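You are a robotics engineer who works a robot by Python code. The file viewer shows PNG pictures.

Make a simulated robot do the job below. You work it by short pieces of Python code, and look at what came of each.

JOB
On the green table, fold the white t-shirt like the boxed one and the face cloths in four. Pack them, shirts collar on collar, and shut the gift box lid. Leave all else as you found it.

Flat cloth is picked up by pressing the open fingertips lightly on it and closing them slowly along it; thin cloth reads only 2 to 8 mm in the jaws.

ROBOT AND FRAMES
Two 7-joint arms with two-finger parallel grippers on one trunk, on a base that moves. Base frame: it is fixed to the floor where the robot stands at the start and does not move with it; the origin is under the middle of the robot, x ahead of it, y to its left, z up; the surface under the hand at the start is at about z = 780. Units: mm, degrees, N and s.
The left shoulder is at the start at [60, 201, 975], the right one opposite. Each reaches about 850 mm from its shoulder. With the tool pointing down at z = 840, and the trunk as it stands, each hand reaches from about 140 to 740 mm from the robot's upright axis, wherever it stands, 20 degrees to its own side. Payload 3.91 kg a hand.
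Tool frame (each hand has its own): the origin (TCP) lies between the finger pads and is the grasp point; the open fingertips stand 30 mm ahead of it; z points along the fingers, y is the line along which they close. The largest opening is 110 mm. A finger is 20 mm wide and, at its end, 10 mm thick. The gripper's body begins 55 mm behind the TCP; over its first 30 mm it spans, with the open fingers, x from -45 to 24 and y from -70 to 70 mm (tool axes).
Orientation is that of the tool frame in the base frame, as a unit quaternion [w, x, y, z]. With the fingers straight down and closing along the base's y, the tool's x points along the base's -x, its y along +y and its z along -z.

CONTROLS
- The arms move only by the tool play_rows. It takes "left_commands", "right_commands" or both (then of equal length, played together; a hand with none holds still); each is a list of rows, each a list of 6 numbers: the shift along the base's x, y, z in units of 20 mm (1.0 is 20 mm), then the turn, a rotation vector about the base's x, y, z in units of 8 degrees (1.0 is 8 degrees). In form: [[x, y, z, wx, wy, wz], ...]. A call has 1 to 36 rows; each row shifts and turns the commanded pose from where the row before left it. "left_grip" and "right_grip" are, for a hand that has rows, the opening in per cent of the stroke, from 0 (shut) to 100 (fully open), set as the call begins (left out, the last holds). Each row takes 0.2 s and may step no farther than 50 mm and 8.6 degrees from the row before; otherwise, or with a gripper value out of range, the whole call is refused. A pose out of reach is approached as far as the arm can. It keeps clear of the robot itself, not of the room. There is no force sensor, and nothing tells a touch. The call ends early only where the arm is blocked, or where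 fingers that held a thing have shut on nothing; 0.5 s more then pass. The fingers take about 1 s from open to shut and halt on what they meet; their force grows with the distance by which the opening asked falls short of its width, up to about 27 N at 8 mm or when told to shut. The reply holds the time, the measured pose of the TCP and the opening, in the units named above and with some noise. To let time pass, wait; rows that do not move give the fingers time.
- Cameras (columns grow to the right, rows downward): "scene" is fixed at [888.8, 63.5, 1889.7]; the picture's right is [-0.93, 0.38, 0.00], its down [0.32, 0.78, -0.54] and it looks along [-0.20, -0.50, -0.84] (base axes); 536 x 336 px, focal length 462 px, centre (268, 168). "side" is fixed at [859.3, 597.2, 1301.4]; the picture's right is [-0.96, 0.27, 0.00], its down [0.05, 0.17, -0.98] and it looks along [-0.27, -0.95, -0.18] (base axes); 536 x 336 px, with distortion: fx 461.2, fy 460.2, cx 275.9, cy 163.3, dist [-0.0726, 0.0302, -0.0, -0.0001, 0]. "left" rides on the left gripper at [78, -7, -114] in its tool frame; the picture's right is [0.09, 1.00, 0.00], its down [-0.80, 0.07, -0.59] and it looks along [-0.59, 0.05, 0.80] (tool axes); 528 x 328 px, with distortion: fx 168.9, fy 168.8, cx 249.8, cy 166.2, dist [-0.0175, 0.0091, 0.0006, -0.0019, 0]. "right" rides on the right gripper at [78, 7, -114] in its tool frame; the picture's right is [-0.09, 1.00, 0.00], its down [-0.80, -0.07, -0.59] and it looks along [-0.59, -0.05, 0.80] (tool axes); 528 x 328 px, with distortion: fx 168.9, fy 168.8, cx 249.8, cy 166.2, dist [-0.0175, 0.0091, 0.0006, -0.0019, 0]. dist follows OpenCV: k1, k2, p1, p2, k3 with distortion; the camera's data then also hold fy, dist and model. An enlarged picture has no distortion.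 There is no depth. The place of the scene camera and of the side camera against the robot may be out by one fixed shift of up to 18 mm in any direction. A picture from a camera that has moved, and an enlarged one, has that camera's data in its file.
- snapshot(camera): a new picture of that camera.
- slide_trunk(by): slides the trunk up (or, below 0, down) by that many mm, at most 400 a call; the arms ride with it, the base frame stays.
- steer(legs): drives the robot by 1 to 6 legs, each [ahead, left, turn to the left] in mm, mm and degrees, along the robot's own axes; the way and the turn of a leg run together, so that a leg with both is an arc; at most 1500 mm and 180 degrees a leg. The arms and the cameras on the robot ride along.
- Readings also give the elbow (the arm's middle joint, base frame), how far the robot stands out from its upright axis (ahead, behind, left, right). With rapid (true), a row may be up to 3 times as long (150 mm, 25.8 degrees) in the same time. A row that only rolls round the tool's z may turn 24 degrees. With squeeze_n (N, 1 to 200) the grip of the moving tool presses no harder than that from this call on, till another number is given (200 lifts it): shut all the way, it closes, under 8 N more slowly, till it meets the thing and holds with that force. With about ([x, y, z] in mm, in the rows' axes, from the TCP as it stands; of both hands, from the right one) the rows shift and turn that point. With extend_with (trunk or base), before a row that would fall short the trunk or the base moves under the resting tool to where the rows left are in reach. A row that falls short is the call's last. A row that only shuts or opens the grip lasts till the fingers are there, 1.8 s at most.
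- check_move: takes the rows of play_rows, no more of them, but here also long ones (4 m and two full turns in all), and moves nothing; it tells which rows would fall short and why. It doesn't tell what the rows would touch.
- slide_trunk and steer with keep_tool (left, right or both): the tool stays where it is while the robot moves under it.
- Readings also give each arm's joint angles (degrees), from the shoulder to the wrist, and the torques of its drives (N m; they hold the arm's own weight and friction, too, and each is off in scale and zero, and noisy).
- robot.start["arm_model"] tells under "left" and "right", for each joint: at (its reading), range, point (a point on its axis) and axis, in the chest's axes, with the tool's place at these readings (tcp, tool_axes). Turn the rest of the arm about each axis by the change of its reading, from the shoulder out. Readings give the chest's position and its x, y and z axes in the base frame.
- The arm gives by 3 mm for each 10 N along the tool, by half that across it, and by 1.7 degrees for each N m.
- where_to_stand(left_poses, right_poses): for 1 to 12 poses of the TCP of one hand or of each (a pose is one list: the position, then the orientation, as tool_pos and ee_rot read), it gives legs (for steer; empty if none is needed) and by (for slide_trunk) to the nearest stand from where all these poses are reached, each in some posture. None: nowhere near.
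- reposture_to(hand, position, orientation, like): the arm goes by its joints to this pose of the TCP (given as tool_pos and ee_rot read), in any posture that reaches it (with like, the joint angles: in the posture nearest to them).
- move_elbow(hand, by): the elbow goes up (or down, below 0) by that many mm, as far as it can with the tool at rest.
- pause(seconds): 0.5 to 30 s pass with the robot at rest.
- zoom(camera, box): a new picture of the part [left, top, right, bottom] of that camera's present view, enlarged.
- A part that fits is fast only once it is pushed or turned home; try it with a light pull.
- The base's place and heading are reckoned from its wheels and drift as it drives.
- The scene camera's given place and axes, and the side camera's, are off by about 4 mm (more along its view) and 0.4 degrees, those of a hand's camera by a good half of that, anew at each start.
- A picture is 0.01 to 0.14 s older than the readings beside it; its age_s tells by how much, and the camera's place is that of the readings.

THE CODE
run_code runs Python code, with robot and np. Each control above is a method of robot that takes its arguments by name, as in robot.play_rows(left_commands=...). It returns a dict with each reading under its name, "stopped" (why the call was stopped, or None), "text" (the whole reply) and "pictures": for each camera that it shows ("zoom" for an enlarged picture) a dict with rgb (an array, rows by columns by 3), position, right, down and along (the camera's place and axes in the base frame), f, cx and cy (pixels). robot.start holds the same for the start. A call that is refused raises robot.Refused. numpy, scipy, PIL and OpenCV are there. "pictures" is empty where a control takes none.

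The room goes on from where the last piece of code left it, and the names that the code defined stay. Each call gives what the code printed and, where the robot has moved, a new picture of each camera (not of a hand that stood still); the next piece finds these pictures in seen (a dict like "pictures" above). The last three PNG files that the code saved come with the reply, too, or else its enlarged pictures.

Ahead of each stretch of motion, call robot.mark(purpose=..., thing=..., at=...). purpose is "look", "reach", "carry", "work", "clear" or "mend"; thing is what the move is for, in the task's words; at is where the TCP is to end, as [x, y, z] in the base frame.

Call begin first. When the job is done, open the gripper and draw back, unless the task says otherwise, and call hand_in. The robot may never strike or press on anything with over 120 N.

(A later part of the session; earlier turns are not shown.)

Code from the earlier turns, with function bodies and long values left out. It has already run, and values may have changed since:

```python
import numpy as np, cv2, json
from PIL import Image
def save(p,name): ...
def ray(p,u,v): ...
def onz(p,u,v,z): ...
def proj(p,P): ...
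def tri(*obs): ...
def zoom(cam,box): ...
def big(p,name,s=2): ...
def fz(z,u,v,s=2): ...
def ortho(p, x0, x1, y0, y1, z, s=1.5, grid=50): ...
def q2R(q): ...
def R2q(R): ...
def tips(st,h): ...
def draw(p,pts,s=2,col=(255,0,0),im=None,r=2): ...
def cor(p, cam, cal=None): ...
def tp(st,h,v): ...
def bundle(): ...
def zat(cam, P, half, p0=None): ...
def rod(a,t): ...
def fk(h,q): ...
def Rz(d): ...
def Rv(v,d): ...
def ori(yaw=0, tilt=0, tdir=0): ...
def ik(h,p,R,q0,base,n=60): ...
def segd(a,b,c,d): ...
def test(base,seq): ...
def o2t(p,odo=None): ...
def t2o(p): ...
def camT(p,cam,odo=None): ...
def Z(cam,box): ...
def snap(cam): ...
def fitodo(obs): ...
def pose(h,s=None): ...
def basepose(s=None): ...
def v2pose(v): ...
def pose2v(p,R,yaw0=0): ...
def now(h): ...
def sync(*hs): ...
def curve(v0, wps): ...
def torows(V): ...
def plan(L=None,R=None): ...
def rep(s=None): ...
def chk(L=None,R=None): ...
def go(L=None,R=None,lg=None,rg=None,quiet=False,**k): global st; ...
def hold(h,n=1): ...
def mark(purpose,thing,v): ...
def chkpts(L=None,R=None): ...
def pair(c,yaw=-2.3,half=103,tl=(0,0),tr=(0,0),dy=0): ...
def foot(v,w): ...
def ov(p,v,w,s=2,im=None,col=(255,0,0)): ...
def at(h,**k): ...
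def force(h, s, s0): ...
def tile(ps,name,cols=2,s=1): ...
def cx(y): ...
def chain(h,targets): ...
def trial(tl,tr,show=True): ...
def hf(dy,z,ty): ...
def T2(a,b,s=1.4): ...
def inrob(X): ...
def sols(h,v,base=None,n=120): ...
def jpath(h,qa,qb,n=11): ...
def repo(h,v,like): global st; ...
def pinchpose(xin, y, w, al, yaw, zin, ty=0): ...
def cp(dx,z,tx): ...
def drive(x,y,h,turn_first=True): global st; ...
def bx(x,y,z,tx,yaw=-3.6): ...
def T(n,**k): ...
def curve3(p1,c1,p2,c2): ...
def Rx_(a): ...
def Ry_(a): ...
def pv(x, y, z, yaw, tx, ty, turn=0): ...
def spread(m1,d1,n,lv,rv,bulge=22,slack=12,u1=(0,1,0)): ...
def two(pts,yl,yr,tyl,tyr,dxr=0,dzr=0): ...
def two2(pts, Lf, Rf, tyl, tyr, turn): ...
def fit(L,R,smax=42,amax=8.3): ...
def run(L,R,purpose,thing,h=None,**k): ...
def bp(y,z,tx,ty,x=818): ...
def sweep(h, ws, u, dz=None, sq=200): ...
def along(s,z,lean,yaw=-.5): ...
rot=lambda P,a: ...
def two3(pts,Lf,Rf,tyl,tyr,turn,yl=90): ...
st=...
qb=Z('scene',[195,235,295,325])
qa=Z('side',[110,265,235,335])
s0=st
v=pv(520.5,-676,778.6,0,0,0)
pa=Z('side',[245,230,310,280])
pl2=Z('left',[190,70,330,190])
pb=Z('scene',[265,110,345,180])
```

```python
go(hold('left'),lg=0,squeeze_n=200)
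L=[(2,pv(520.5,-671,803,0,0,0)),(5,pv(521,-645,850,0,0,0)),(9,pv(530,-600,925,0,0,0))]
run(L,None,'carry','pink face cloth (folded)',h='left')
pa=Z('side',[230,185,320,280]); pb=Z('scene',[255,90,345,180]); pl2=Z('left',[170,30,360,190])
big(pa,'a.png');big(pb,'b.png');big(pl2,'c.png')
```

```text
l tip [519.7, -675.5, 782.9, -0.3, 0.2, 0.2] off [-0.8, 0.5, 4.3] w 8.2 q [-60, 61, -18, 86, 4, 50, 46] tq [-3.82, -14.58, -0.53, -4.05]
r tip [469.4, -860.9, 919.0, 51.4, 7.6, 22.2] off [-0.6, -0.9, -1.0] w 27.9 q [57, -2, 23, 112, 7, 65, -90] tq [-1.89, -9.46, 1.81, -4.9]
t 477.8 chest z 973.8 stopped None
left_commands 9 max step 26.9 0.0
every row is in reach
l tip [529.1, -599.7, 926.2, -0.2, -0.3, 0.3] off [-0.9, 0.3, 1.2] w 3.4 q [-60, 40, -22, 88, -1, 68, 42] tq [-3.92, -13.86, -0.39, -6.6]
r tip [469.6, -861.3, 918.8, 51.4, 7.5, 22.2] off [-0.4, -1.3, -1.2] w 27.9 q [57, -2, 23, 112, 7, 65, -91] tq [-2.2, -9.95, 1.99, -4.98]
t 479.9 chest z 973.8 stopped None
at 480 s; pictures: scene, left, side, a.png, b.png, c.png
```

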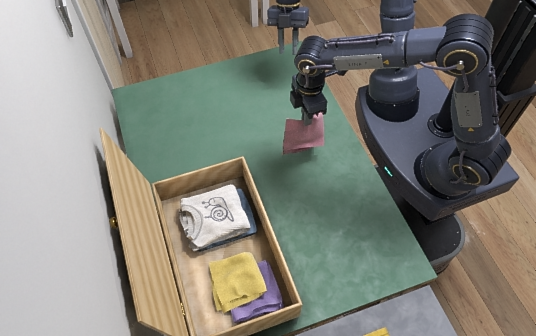

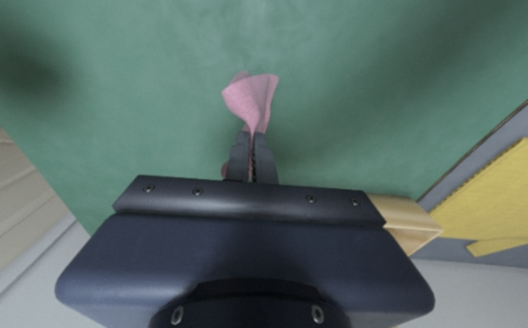

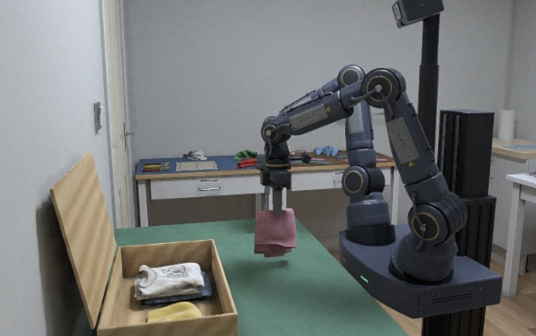

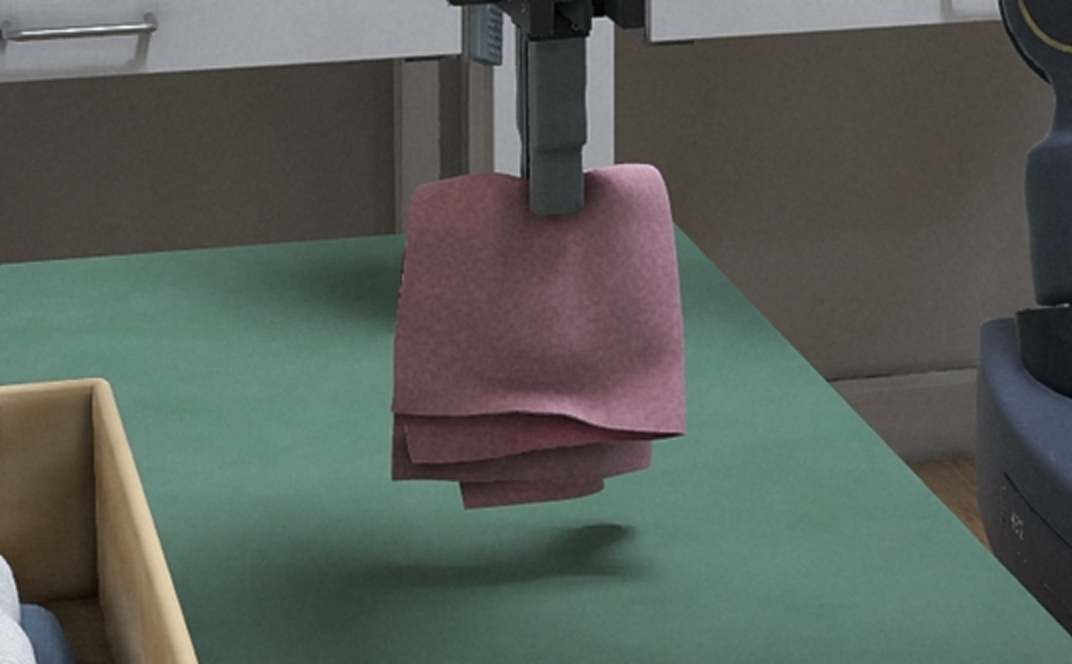

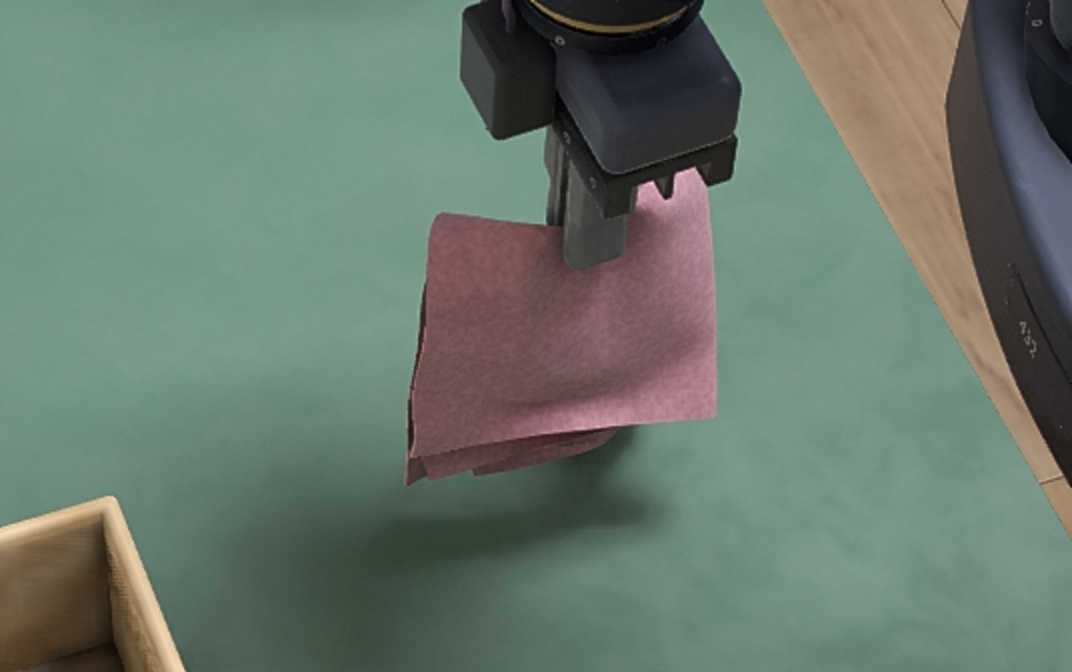

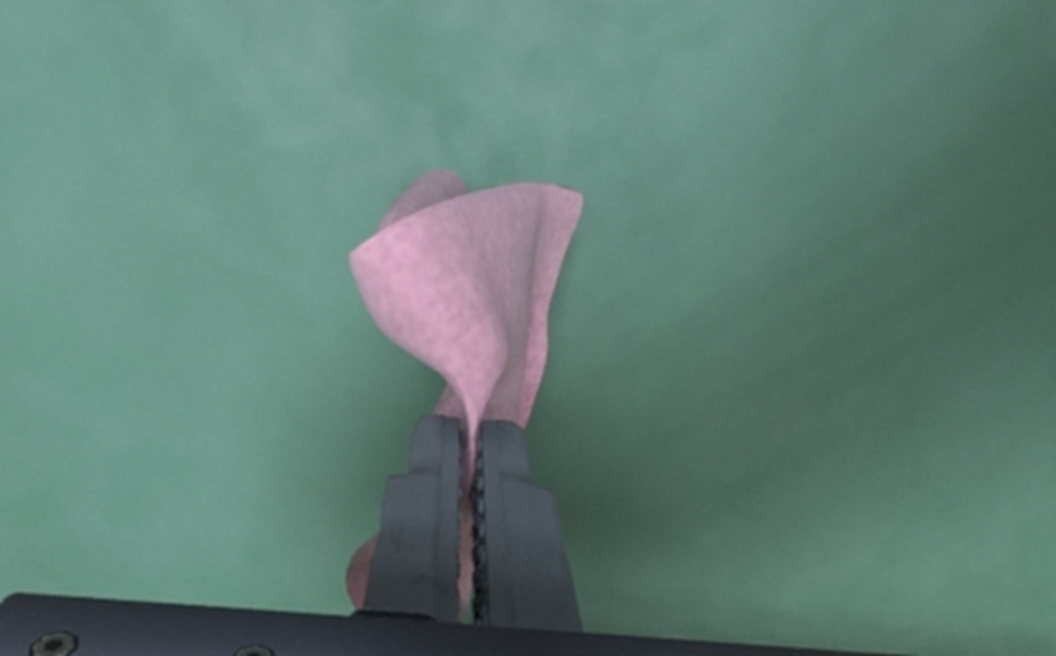

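```python
T('hem1 far',pa=(393,412),pb=(416,456));T('hem1 near',pa=(685,434),pb=(717,415))
T('hem2 far',pa=(411,462),pb=(429,479));T('hem3 far',pa=(393,479),pb=(406,485));T('hem4 far',pa=(465,508),pb=(475,474))
T('hem4 near',pa=(603,490),pb=(600,447));T('hem3 near',pa=(650,466),pb=(617,430))
T('top far',pa=(418,186),pb=(441,214));T('top near',pa=(655,166),pl2=(351,258))
pr=snap('right');big(pr,'a.png')
pa2=Z('side',[255,200,305,265]);big(pa2,'b.png')
pb2=Z('scene',[275,110,330,160]);big(pb2,'c.png')
```

```text
hem1 far [599.0, -584.0, 849.0] [0.4, 0.4]
hem1 near [482.0, -569.0, 833.0] [0.1, 0.1]
hem2 far [592.0, -587.0, 826.0] [0.0, 0.0]
hem3 far [598.0, -593.0, 817.0] [0.2, 0.2]
hem4 far [566.0, -599.0, 799.0] [0.1, 0.1]
hem4 near [514.0, -589.0, 803.0] [4.1, 4.1]
hem3 near [501.0, -589.0, 811.0] [10.6, 10.6]
top far [576.0, -626.0, 929.0] [2.4, 2.4]
top near [482.0, -624.0, 931.0] [4.4, 4.4]
at 482 s; pictures: a.png, b.png, c.png
```

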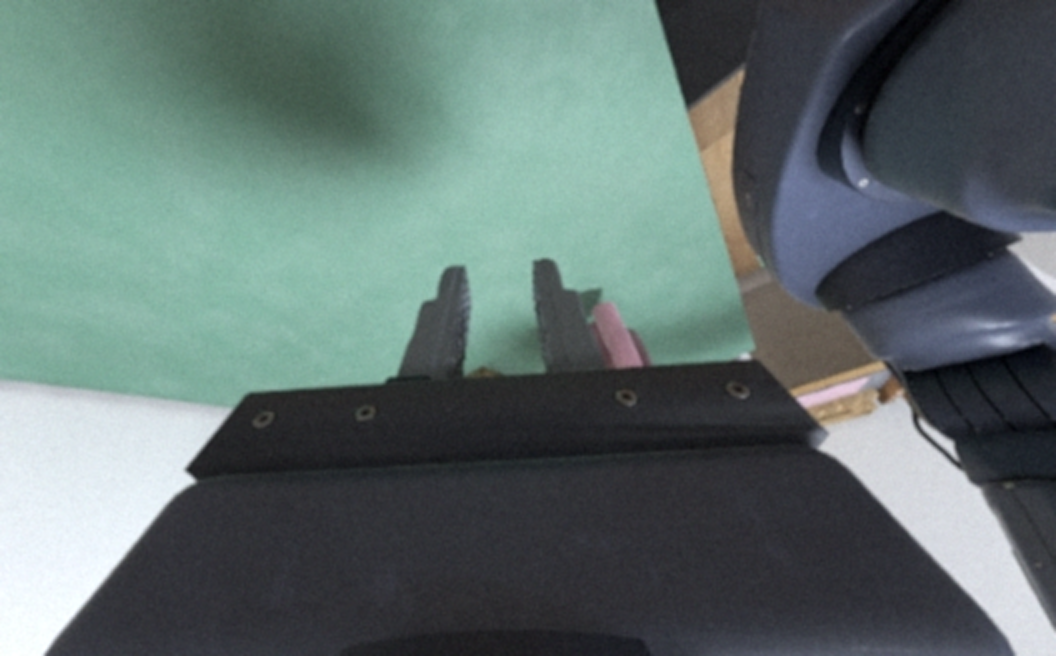

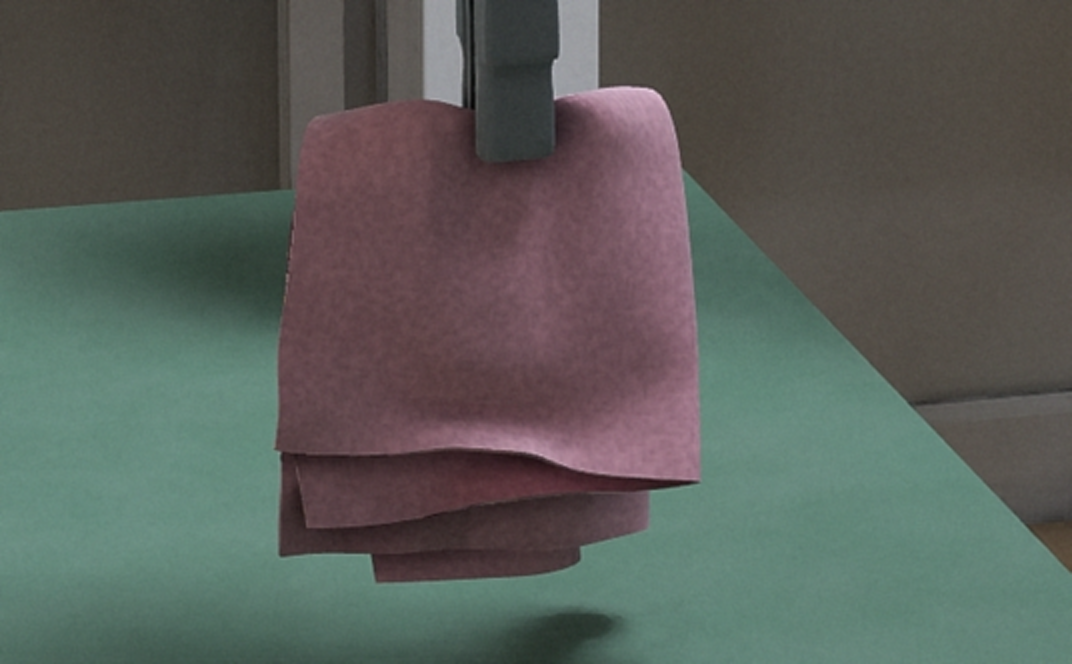

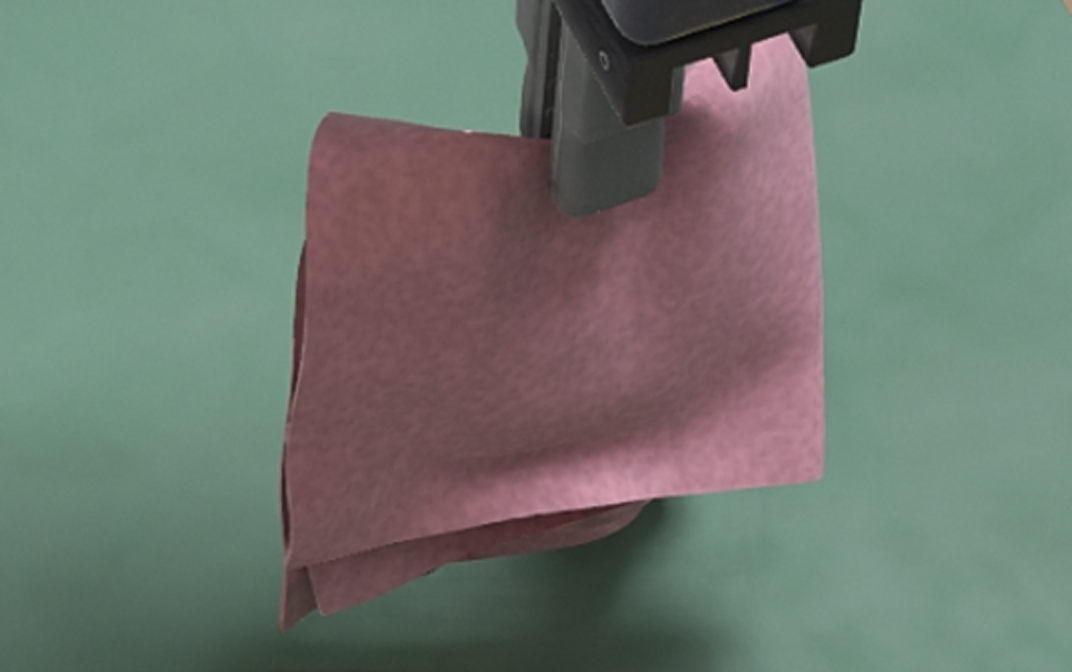

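```python
L=[(4,pv(570,-530,1000,0,2,0)),(9,pv(670,-400,1030,0,5,0)),(14,pv(780,-278,1020,0,8,0)),(17,pv(812,-244,985,0,8,0)),(20,pv(817,-238,945,0,7,0))]
run(L,None,'carry','pink face cloth (folded)',h='left')
robot.pause(seconds=0.8)
qb=Z('scene',[195,225,305,330]);qa=Z('side',[110,225,245,335]);pl2=Z('left',[150,10,380,190])
big(qb,'a.png');big(qa,'b.png');big(pl2,'c.png')
```

```text
left_commands 20 max step 36.5 0.8
every row is in reach
l tip [816.2, -237.7, 946.4, -0.2, 7.1, -0.3] off [-0.8, 0.3, 1.4] w 3.4 q [-7, 53, -25, 36, 2, 84, -8] tq [-7.68, -20.32, -0.51, -6.79]
r tip [469.6, -860.7, 919.4, 51.4, 7.6, 22.2] off [-0.4, -0.7, -0.6] w 27.9 q [58, -2, 23, 112, 8, 65, -91] tq [-2.08, -9.73, 1.91, -4.87]
t 487.2 chest z 974.0 stopped None
at 488 s; pictures: scene, left, side, a.png, b.png, c.png
```

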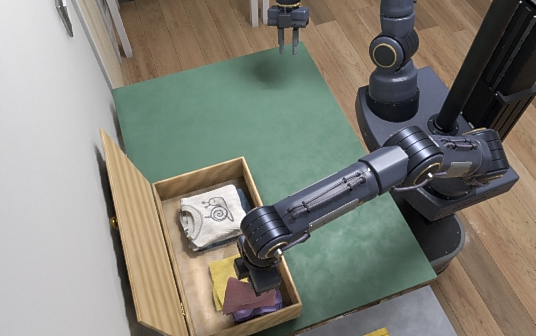

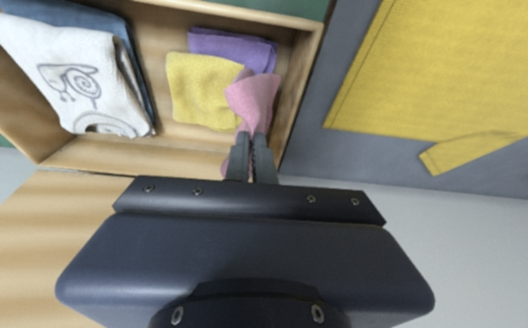

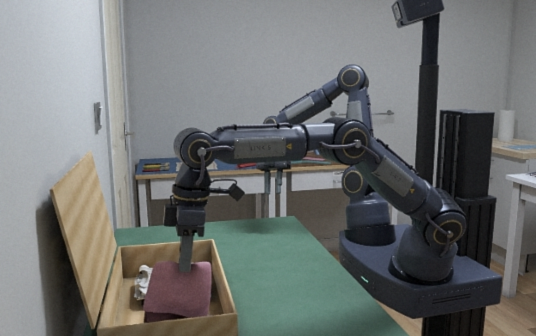

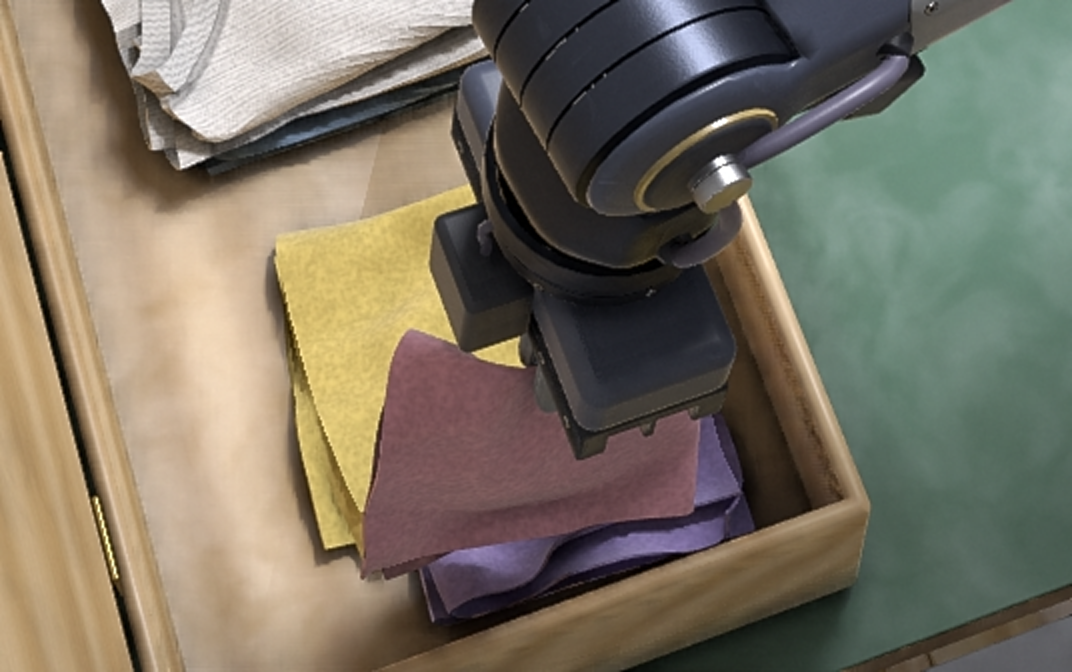

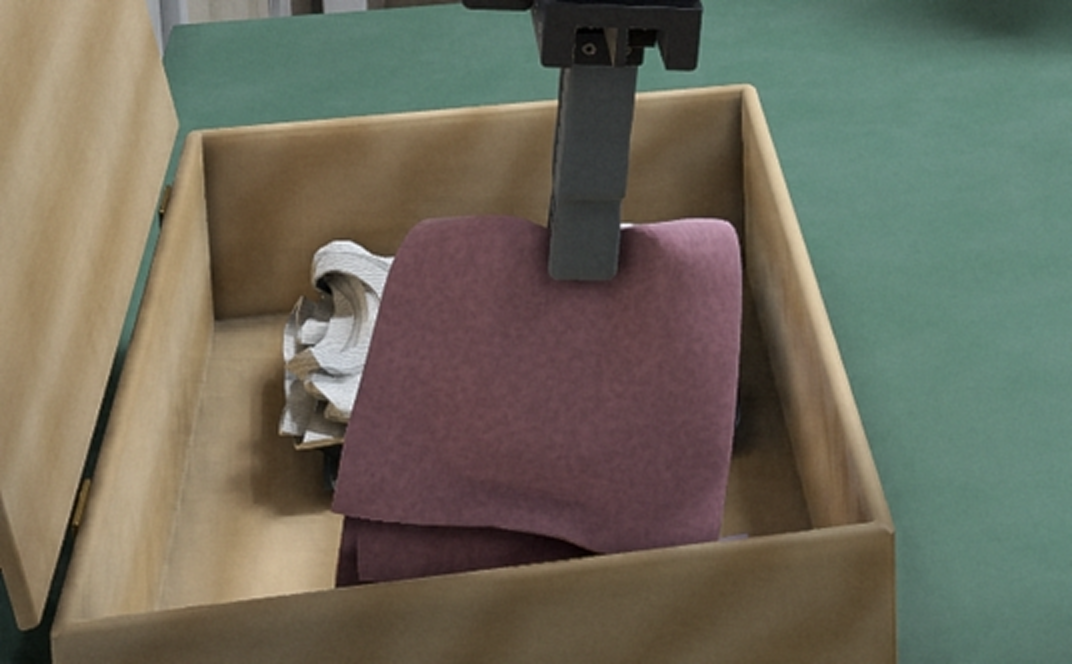

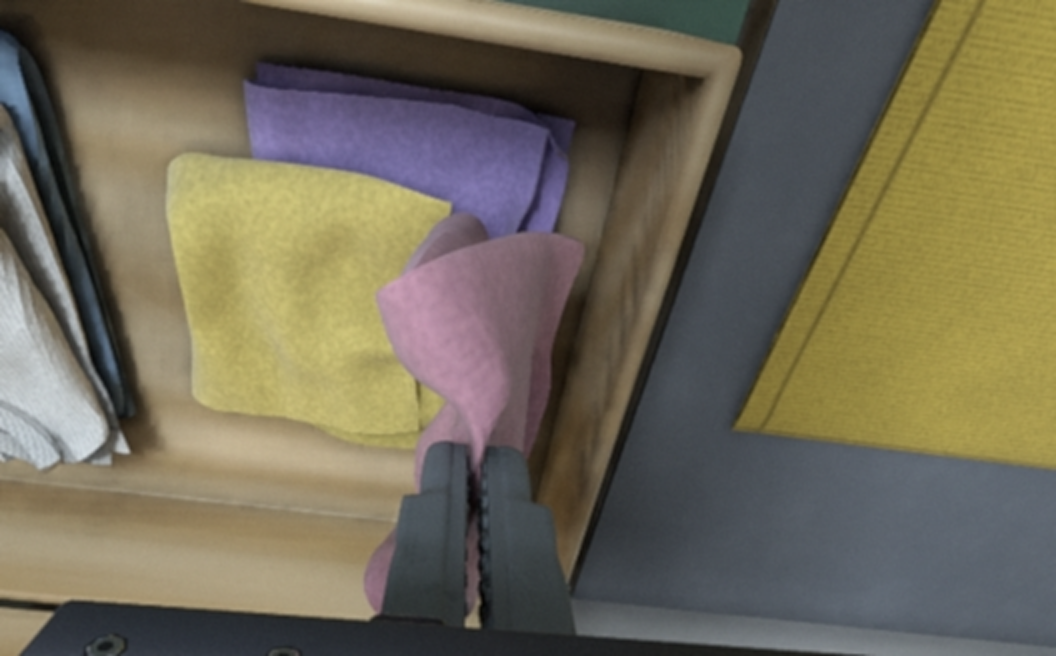

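```python
L=[(3,pv(819,-264,942,0,5,0)),(6,pv(819,-276,920,0,3,2)),(9,pv(819,-268,899,0,2,6))]
run(L,None,'carry','pink face cloth (folded)',h='left')
qb=Z('scene',[195,225,305,330]);qa=Z('side',[110,225,245,335]);pl2=Z('left',[150,10,380,190])
big(qb,'a.png');big(qa,'b.png');big(pl2,'c.png')
```

```text
left_commands 9 max step 10.5 1.7
every row is in reach
l tip [817.4, -268.4, 901.1, 0.0, 2.0, 6.0] off [-1.6, -0.4, 2.1] w 3.4 q [-11, 60, -28, 34, -2, 85, -3] tq [-7.63, -20.22, -0.98, -7.0]
r tip [469.6, -860.6, 919.7, 51.4, 7.6, 22.2] off [-0.4, -0.6, -0.3] w 27.9 q [58, -2, 23, 112, 8, 65, -91] tq [-2.15, -9.81, 1.98, -4.85]
t 490.3 chest z 974.0 stopped None
at 490 s; pictures: scene, left, side, a.png, b.png, c.png
```

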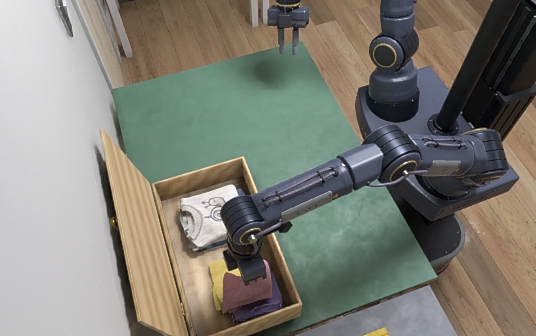

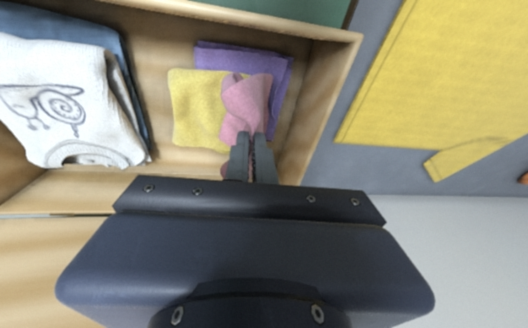

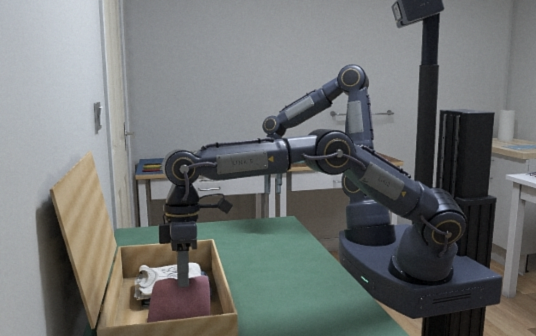

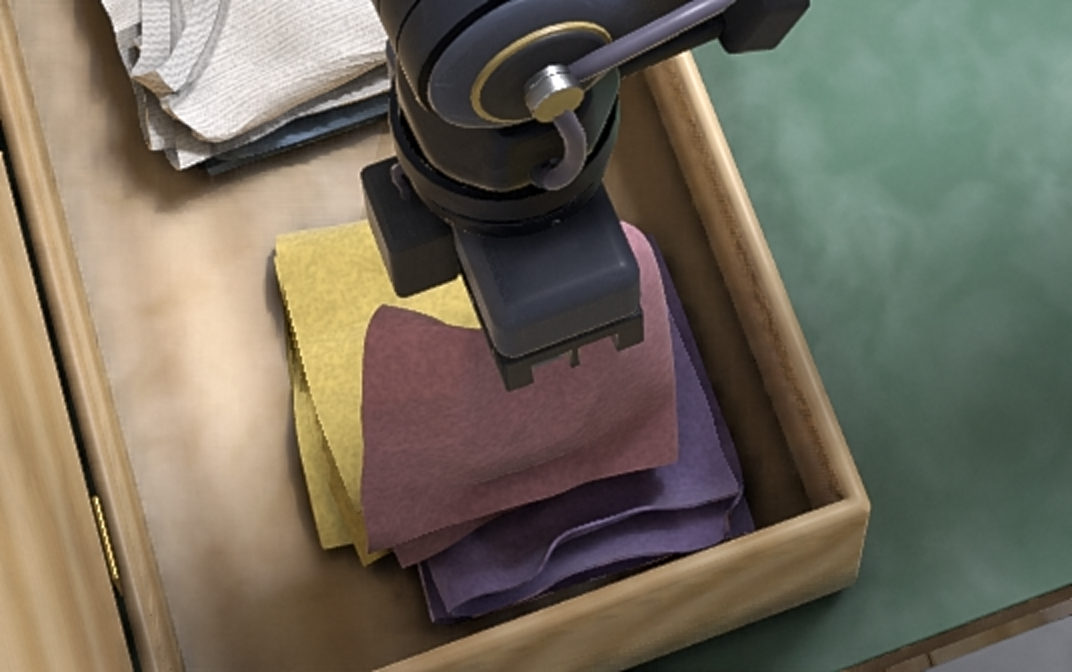

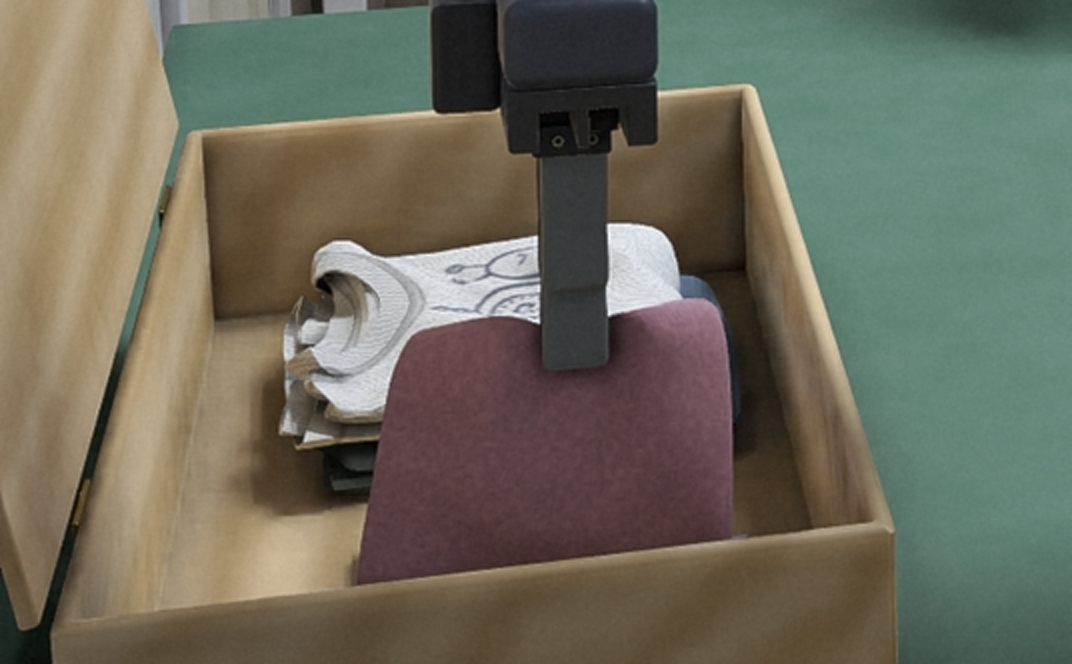

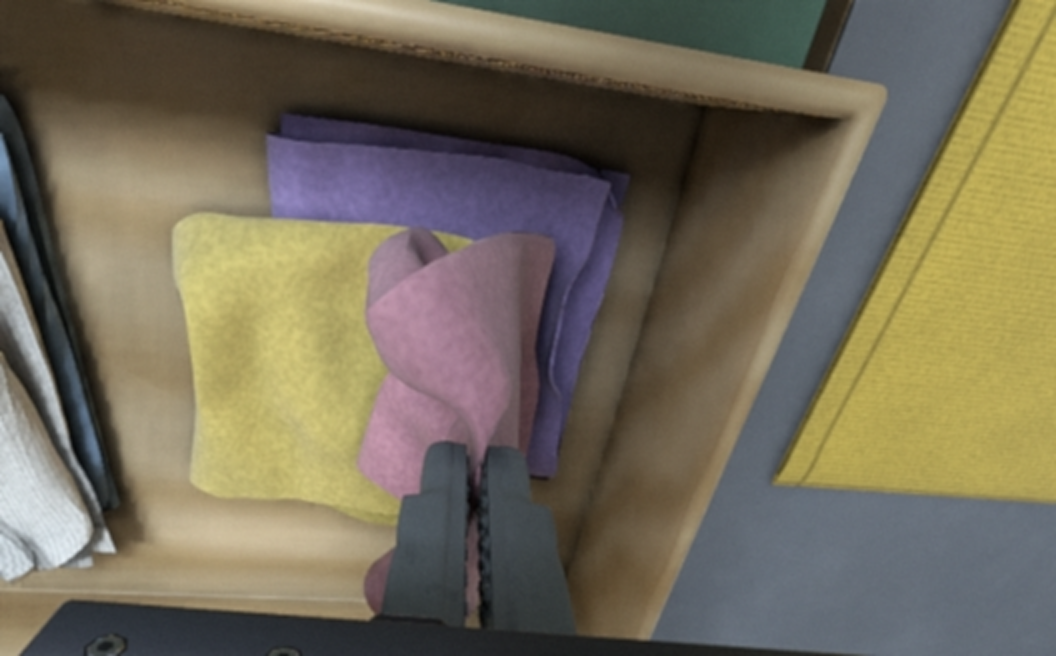

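```python
pl3=Z('left',[205,60,295,140]);qb2=Z('scene',[215,280,280,320])
big(pl3,'a.png');big(qb2,'b.png')
T('top hem near',qb=(678,463),pl2=(554,240))
for z in(805,815):
  print(z,'top far',onz(*fz(qb,370,552),z+8).round(),'2nd far',onz(*fz(qb,405,567),z).round(),'near bulge',onz(*fz(pl2,412,229),z+15).round(),onz(*fz(pl2,445,252),z).round(),'far bulge',onz(*fz(pl2,360,468),z+25).round())
```

```text
top hem near [776.0, -234.0, 805.0] [0.6, 0.6]
805 top far [ 893. -244.  813.] 2nd far [ 883. -236.  805.] near bulge [ 773. -284.  820.] [ 782. -272.  805.] far bulge [ 855. -302.  830.]
815 top far [ 893. -241.  823.] 2nd far [ 883. -234.  815.] near bulge [ 772. -285.  830.] [ 780. -273.  815.] far bulge [ 850. -302.  840.]
at 491 s; pictures: a.png, b.png
```

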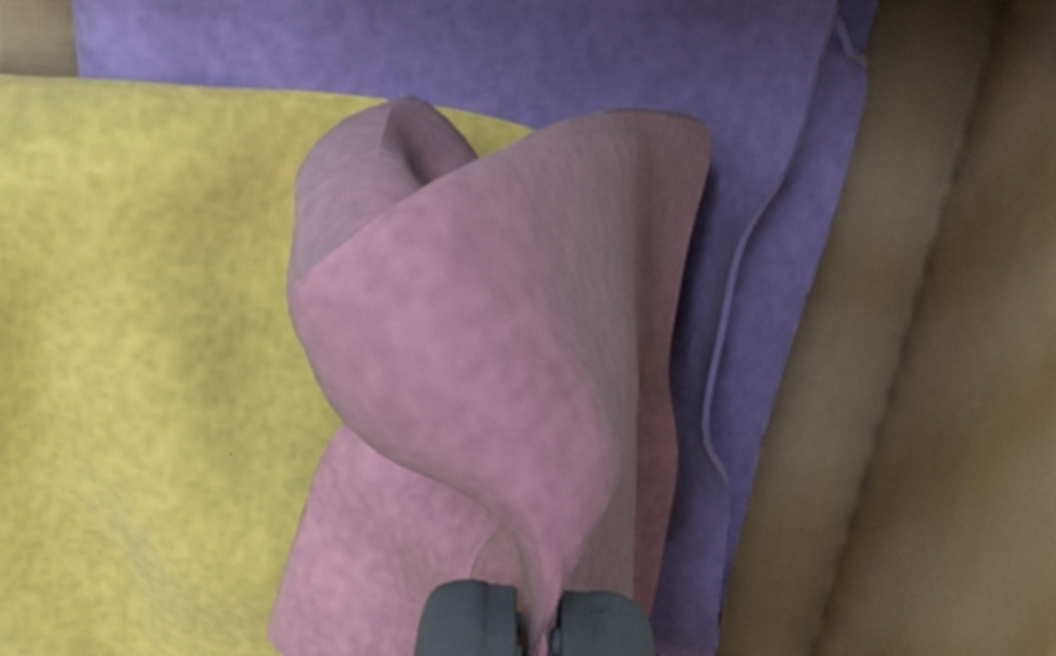

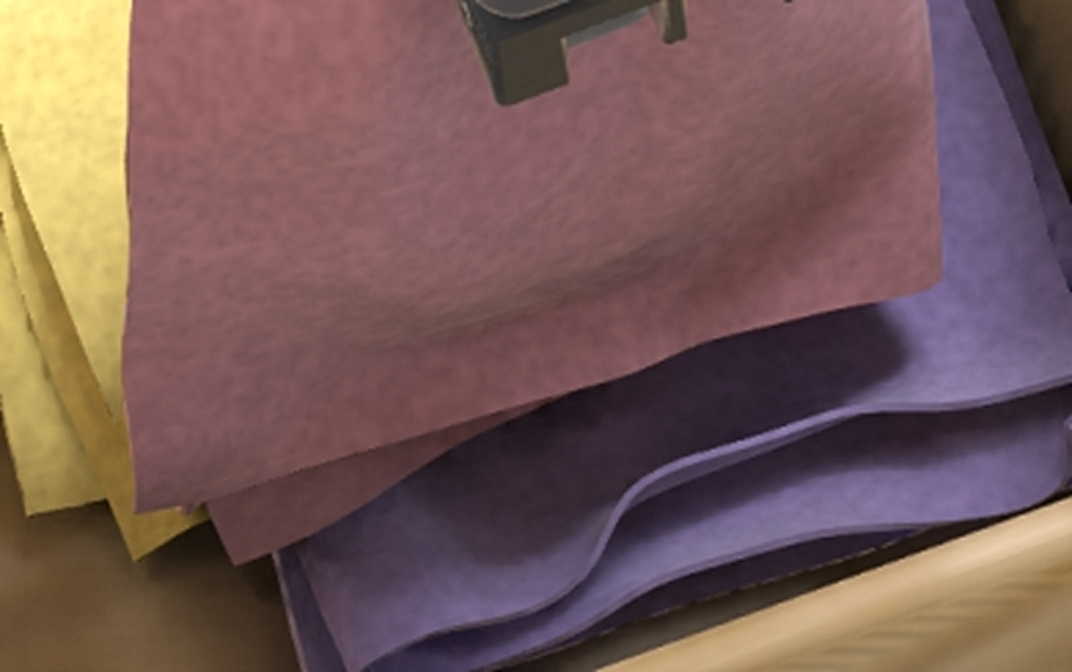

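```python
L=[(2,pv(819,-279,903,0,2,8)),(4,pv(819,-293,899,0,2,11)),(6,pv(819,-306,883,0,2,14))]
run(L,None,'carry','pink face cloth (folded)',h='left')
qb=Z('scene',[205,255,295,325]);pl2=Z('left',[185,45,335,175])
big(qb,'a.png');big(pl2,'b.png')
```

```text
left_commands 6 max step 12.0 1.8
every row is in reach
l tip [817.7, -306.0, 885.1, 0.1, 1.9, 14.1] off [-1.3, -0.0, 2.1] w 3.4 q [-17, 64, -31, 36, -7, 83, 4] tq [-8.25, -21.17, -0.82, -6.61]
r tip [469.8, -860.9, 919.5, 51.4, 7.6, 22.2] off [-0.2, -0.9, -0.5] w 27.9 q [58, -2, 23, 112, 8, 65, -91] tq [-2.1, -9.79, 1.98, -5.04]
t 492.2 chest z 974.0 stopped None
at 492 s; pictures: scene, left, side, a.png, b.png
```

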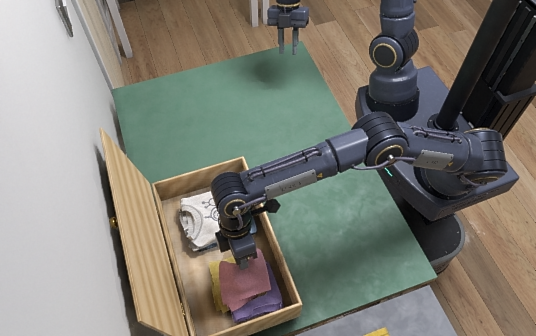

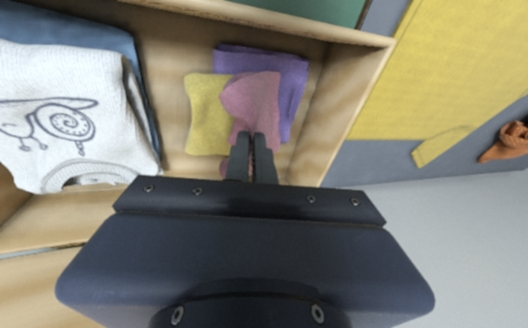

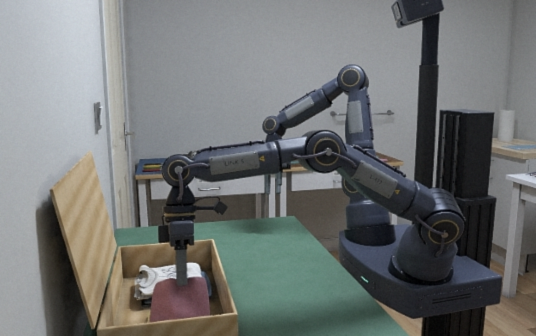

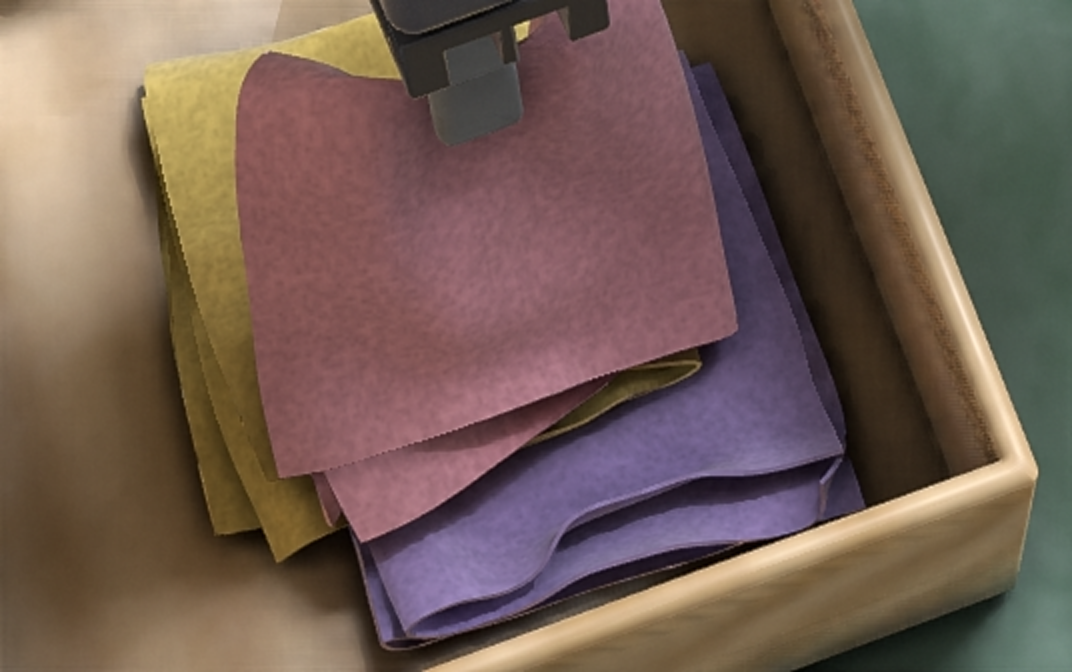

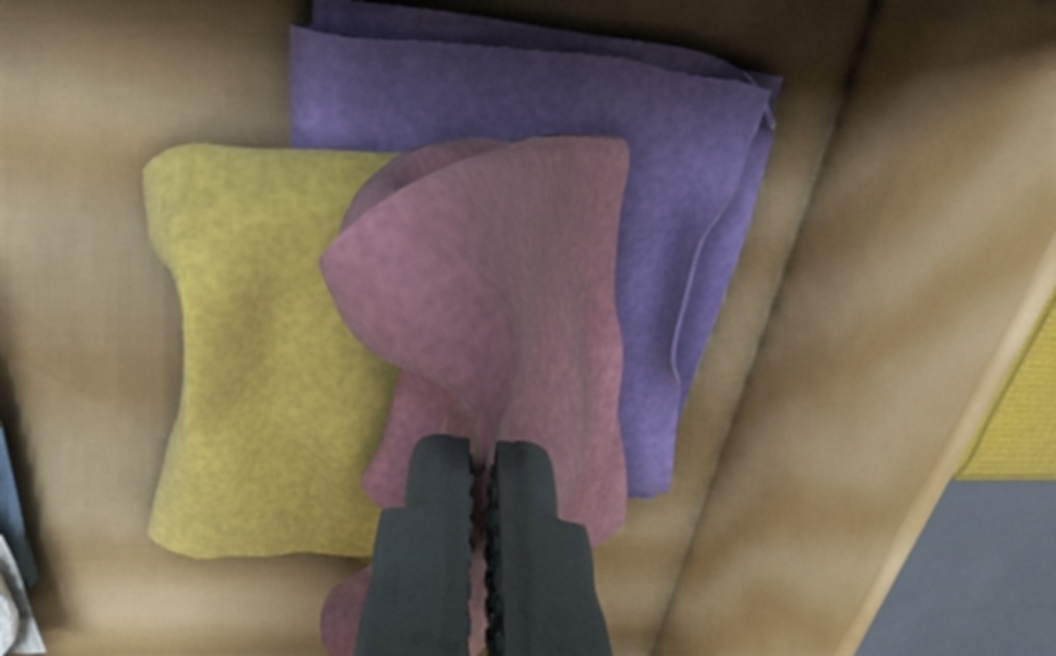

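```python
T('top near',qb=(737,331),pl2=(628,141))
print('L1 far',onz(*fz(qb,280,476),815).round(),'L2 far',onz(*fz(qb,365,542),805).round(),'L3 far',onz(*fz(qb,332,527),805).round())
L=[(2,pv(819,-321,863,0,2,17)),(4,pv(819,-335,845,0,2,21)),(6,pv(819,-345,831,0,2,24))]
run(L,None,'carry','pink face cloth (folded)',h='left')
qb=Z('scene',[200,245,295,325]);pl2=Z('left',[165,35,355,185]);qa=Z('side',[125,255,235,330])
big(qb,'a.png');big(pl2,'b.png');big(qa,'c.png')
```

```text
top near [771.0, -253.0, 804.0] [0.9, 0.9]
L1 far [ 890. -258.  815.] L2 far [ 876. -239.  805.] L3 far [ 882. -245.  805.]
left_commands 6 max step 14.7 2.0
every row is in reach
l tip [817.8, -345.3, 832.9, 0.2, 1.9, 24.1] off [-1.2, -0.3, 1.9] w 3.4 q [-23, 73, -34, 36, -11, 81, 12] tq [-7.53, -22.01, -1.39, -6.18]
r tip [469.8, -861.0, 919.5, 51.4, 7.6, 22.2] off [-0.2, -1.0, -0.5] w 27.9 q [58, -2, 23, 112, 8, 65, -91] tq [-1.98, -9.5, 2.07, -5.09]
t 494.1 chest z 974.0 stopped None
at 494 s; pictures: scene, left, side, a.png, b.png, c.png
```

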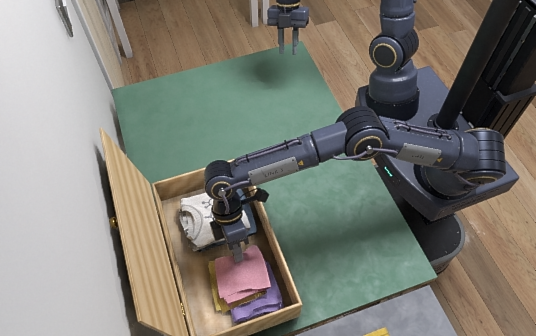

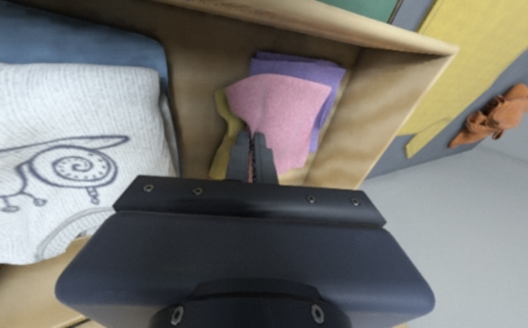

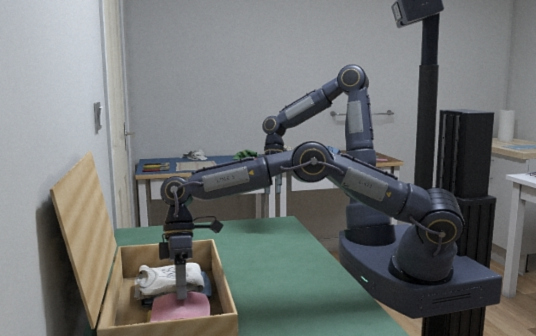

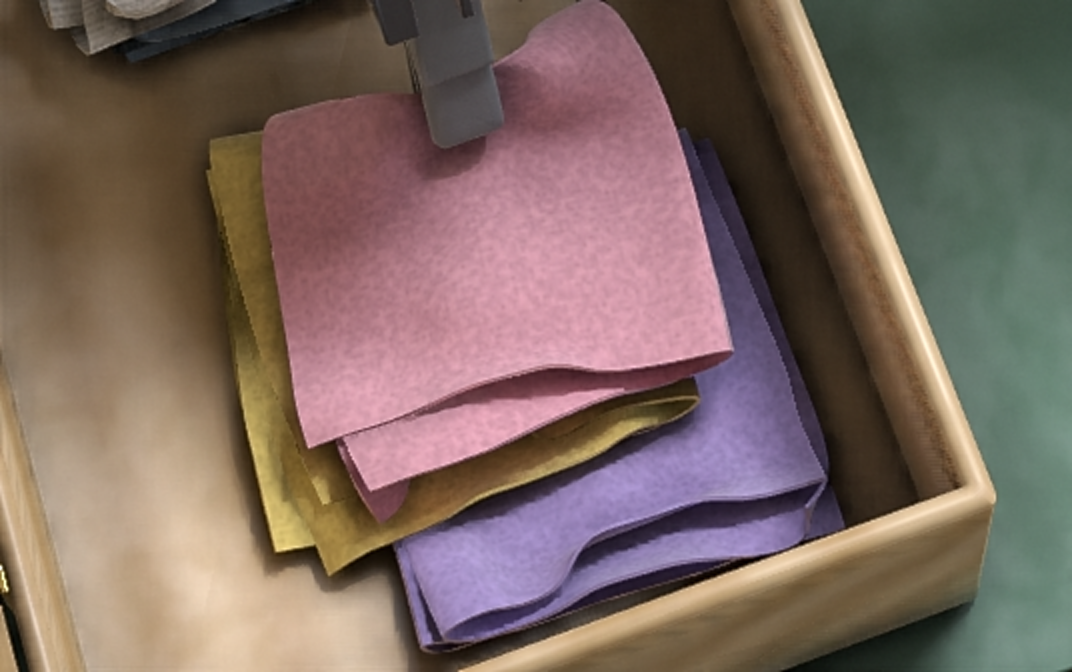

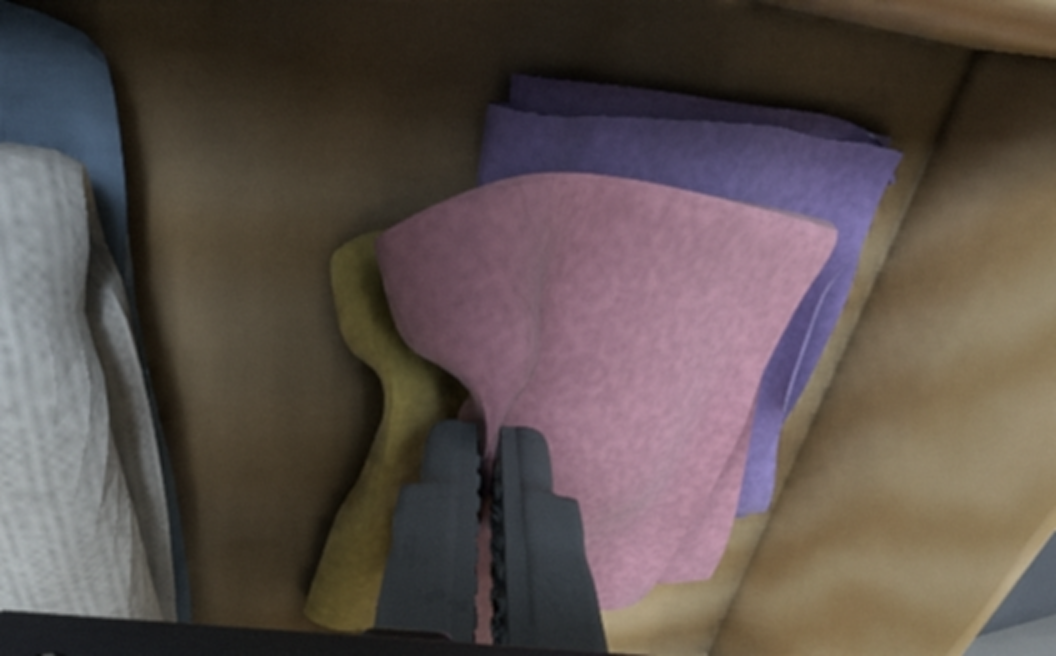

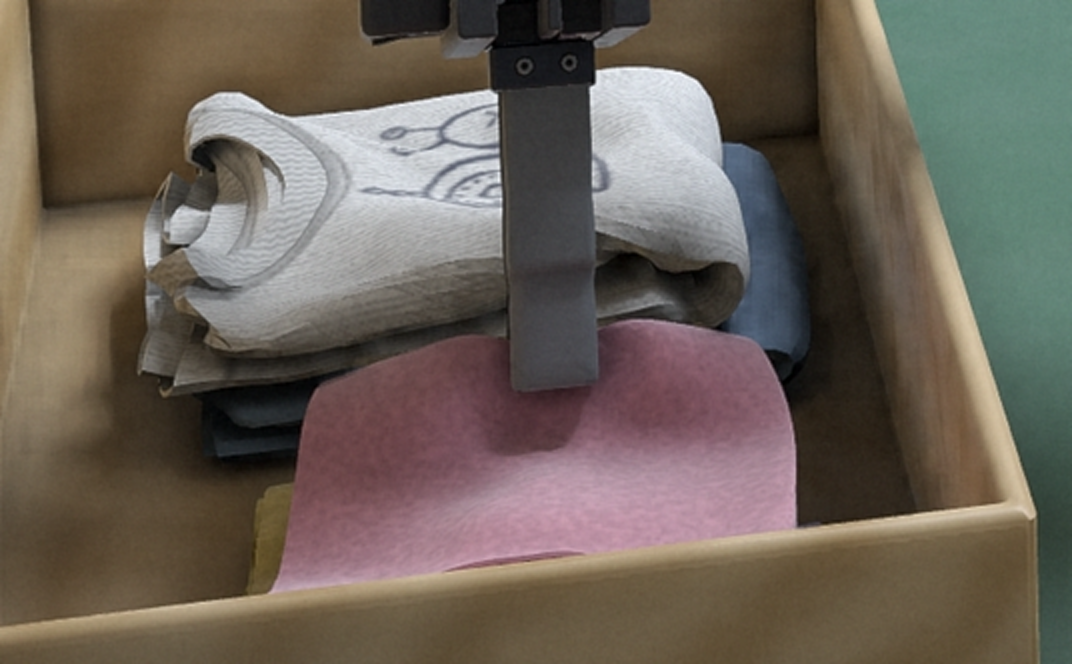

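```python
qb2=Z('scene',[218,282,250,310]);qb3=Z('scene',[240,275,275,303]);pl3=Z('left',[205,65,275,150])
def enh(p,g=.6):
    a=(p['rgb']/255.)**g; return (a*255).clip(0,255).astype(np.uint8)
big(enh(qb2),'a.png');big(enh(qb3),'b.png');big(enh(pl3,.55),'c.png')
```

```text
at 494 s; pictures: a.png, b.png, c.png
```

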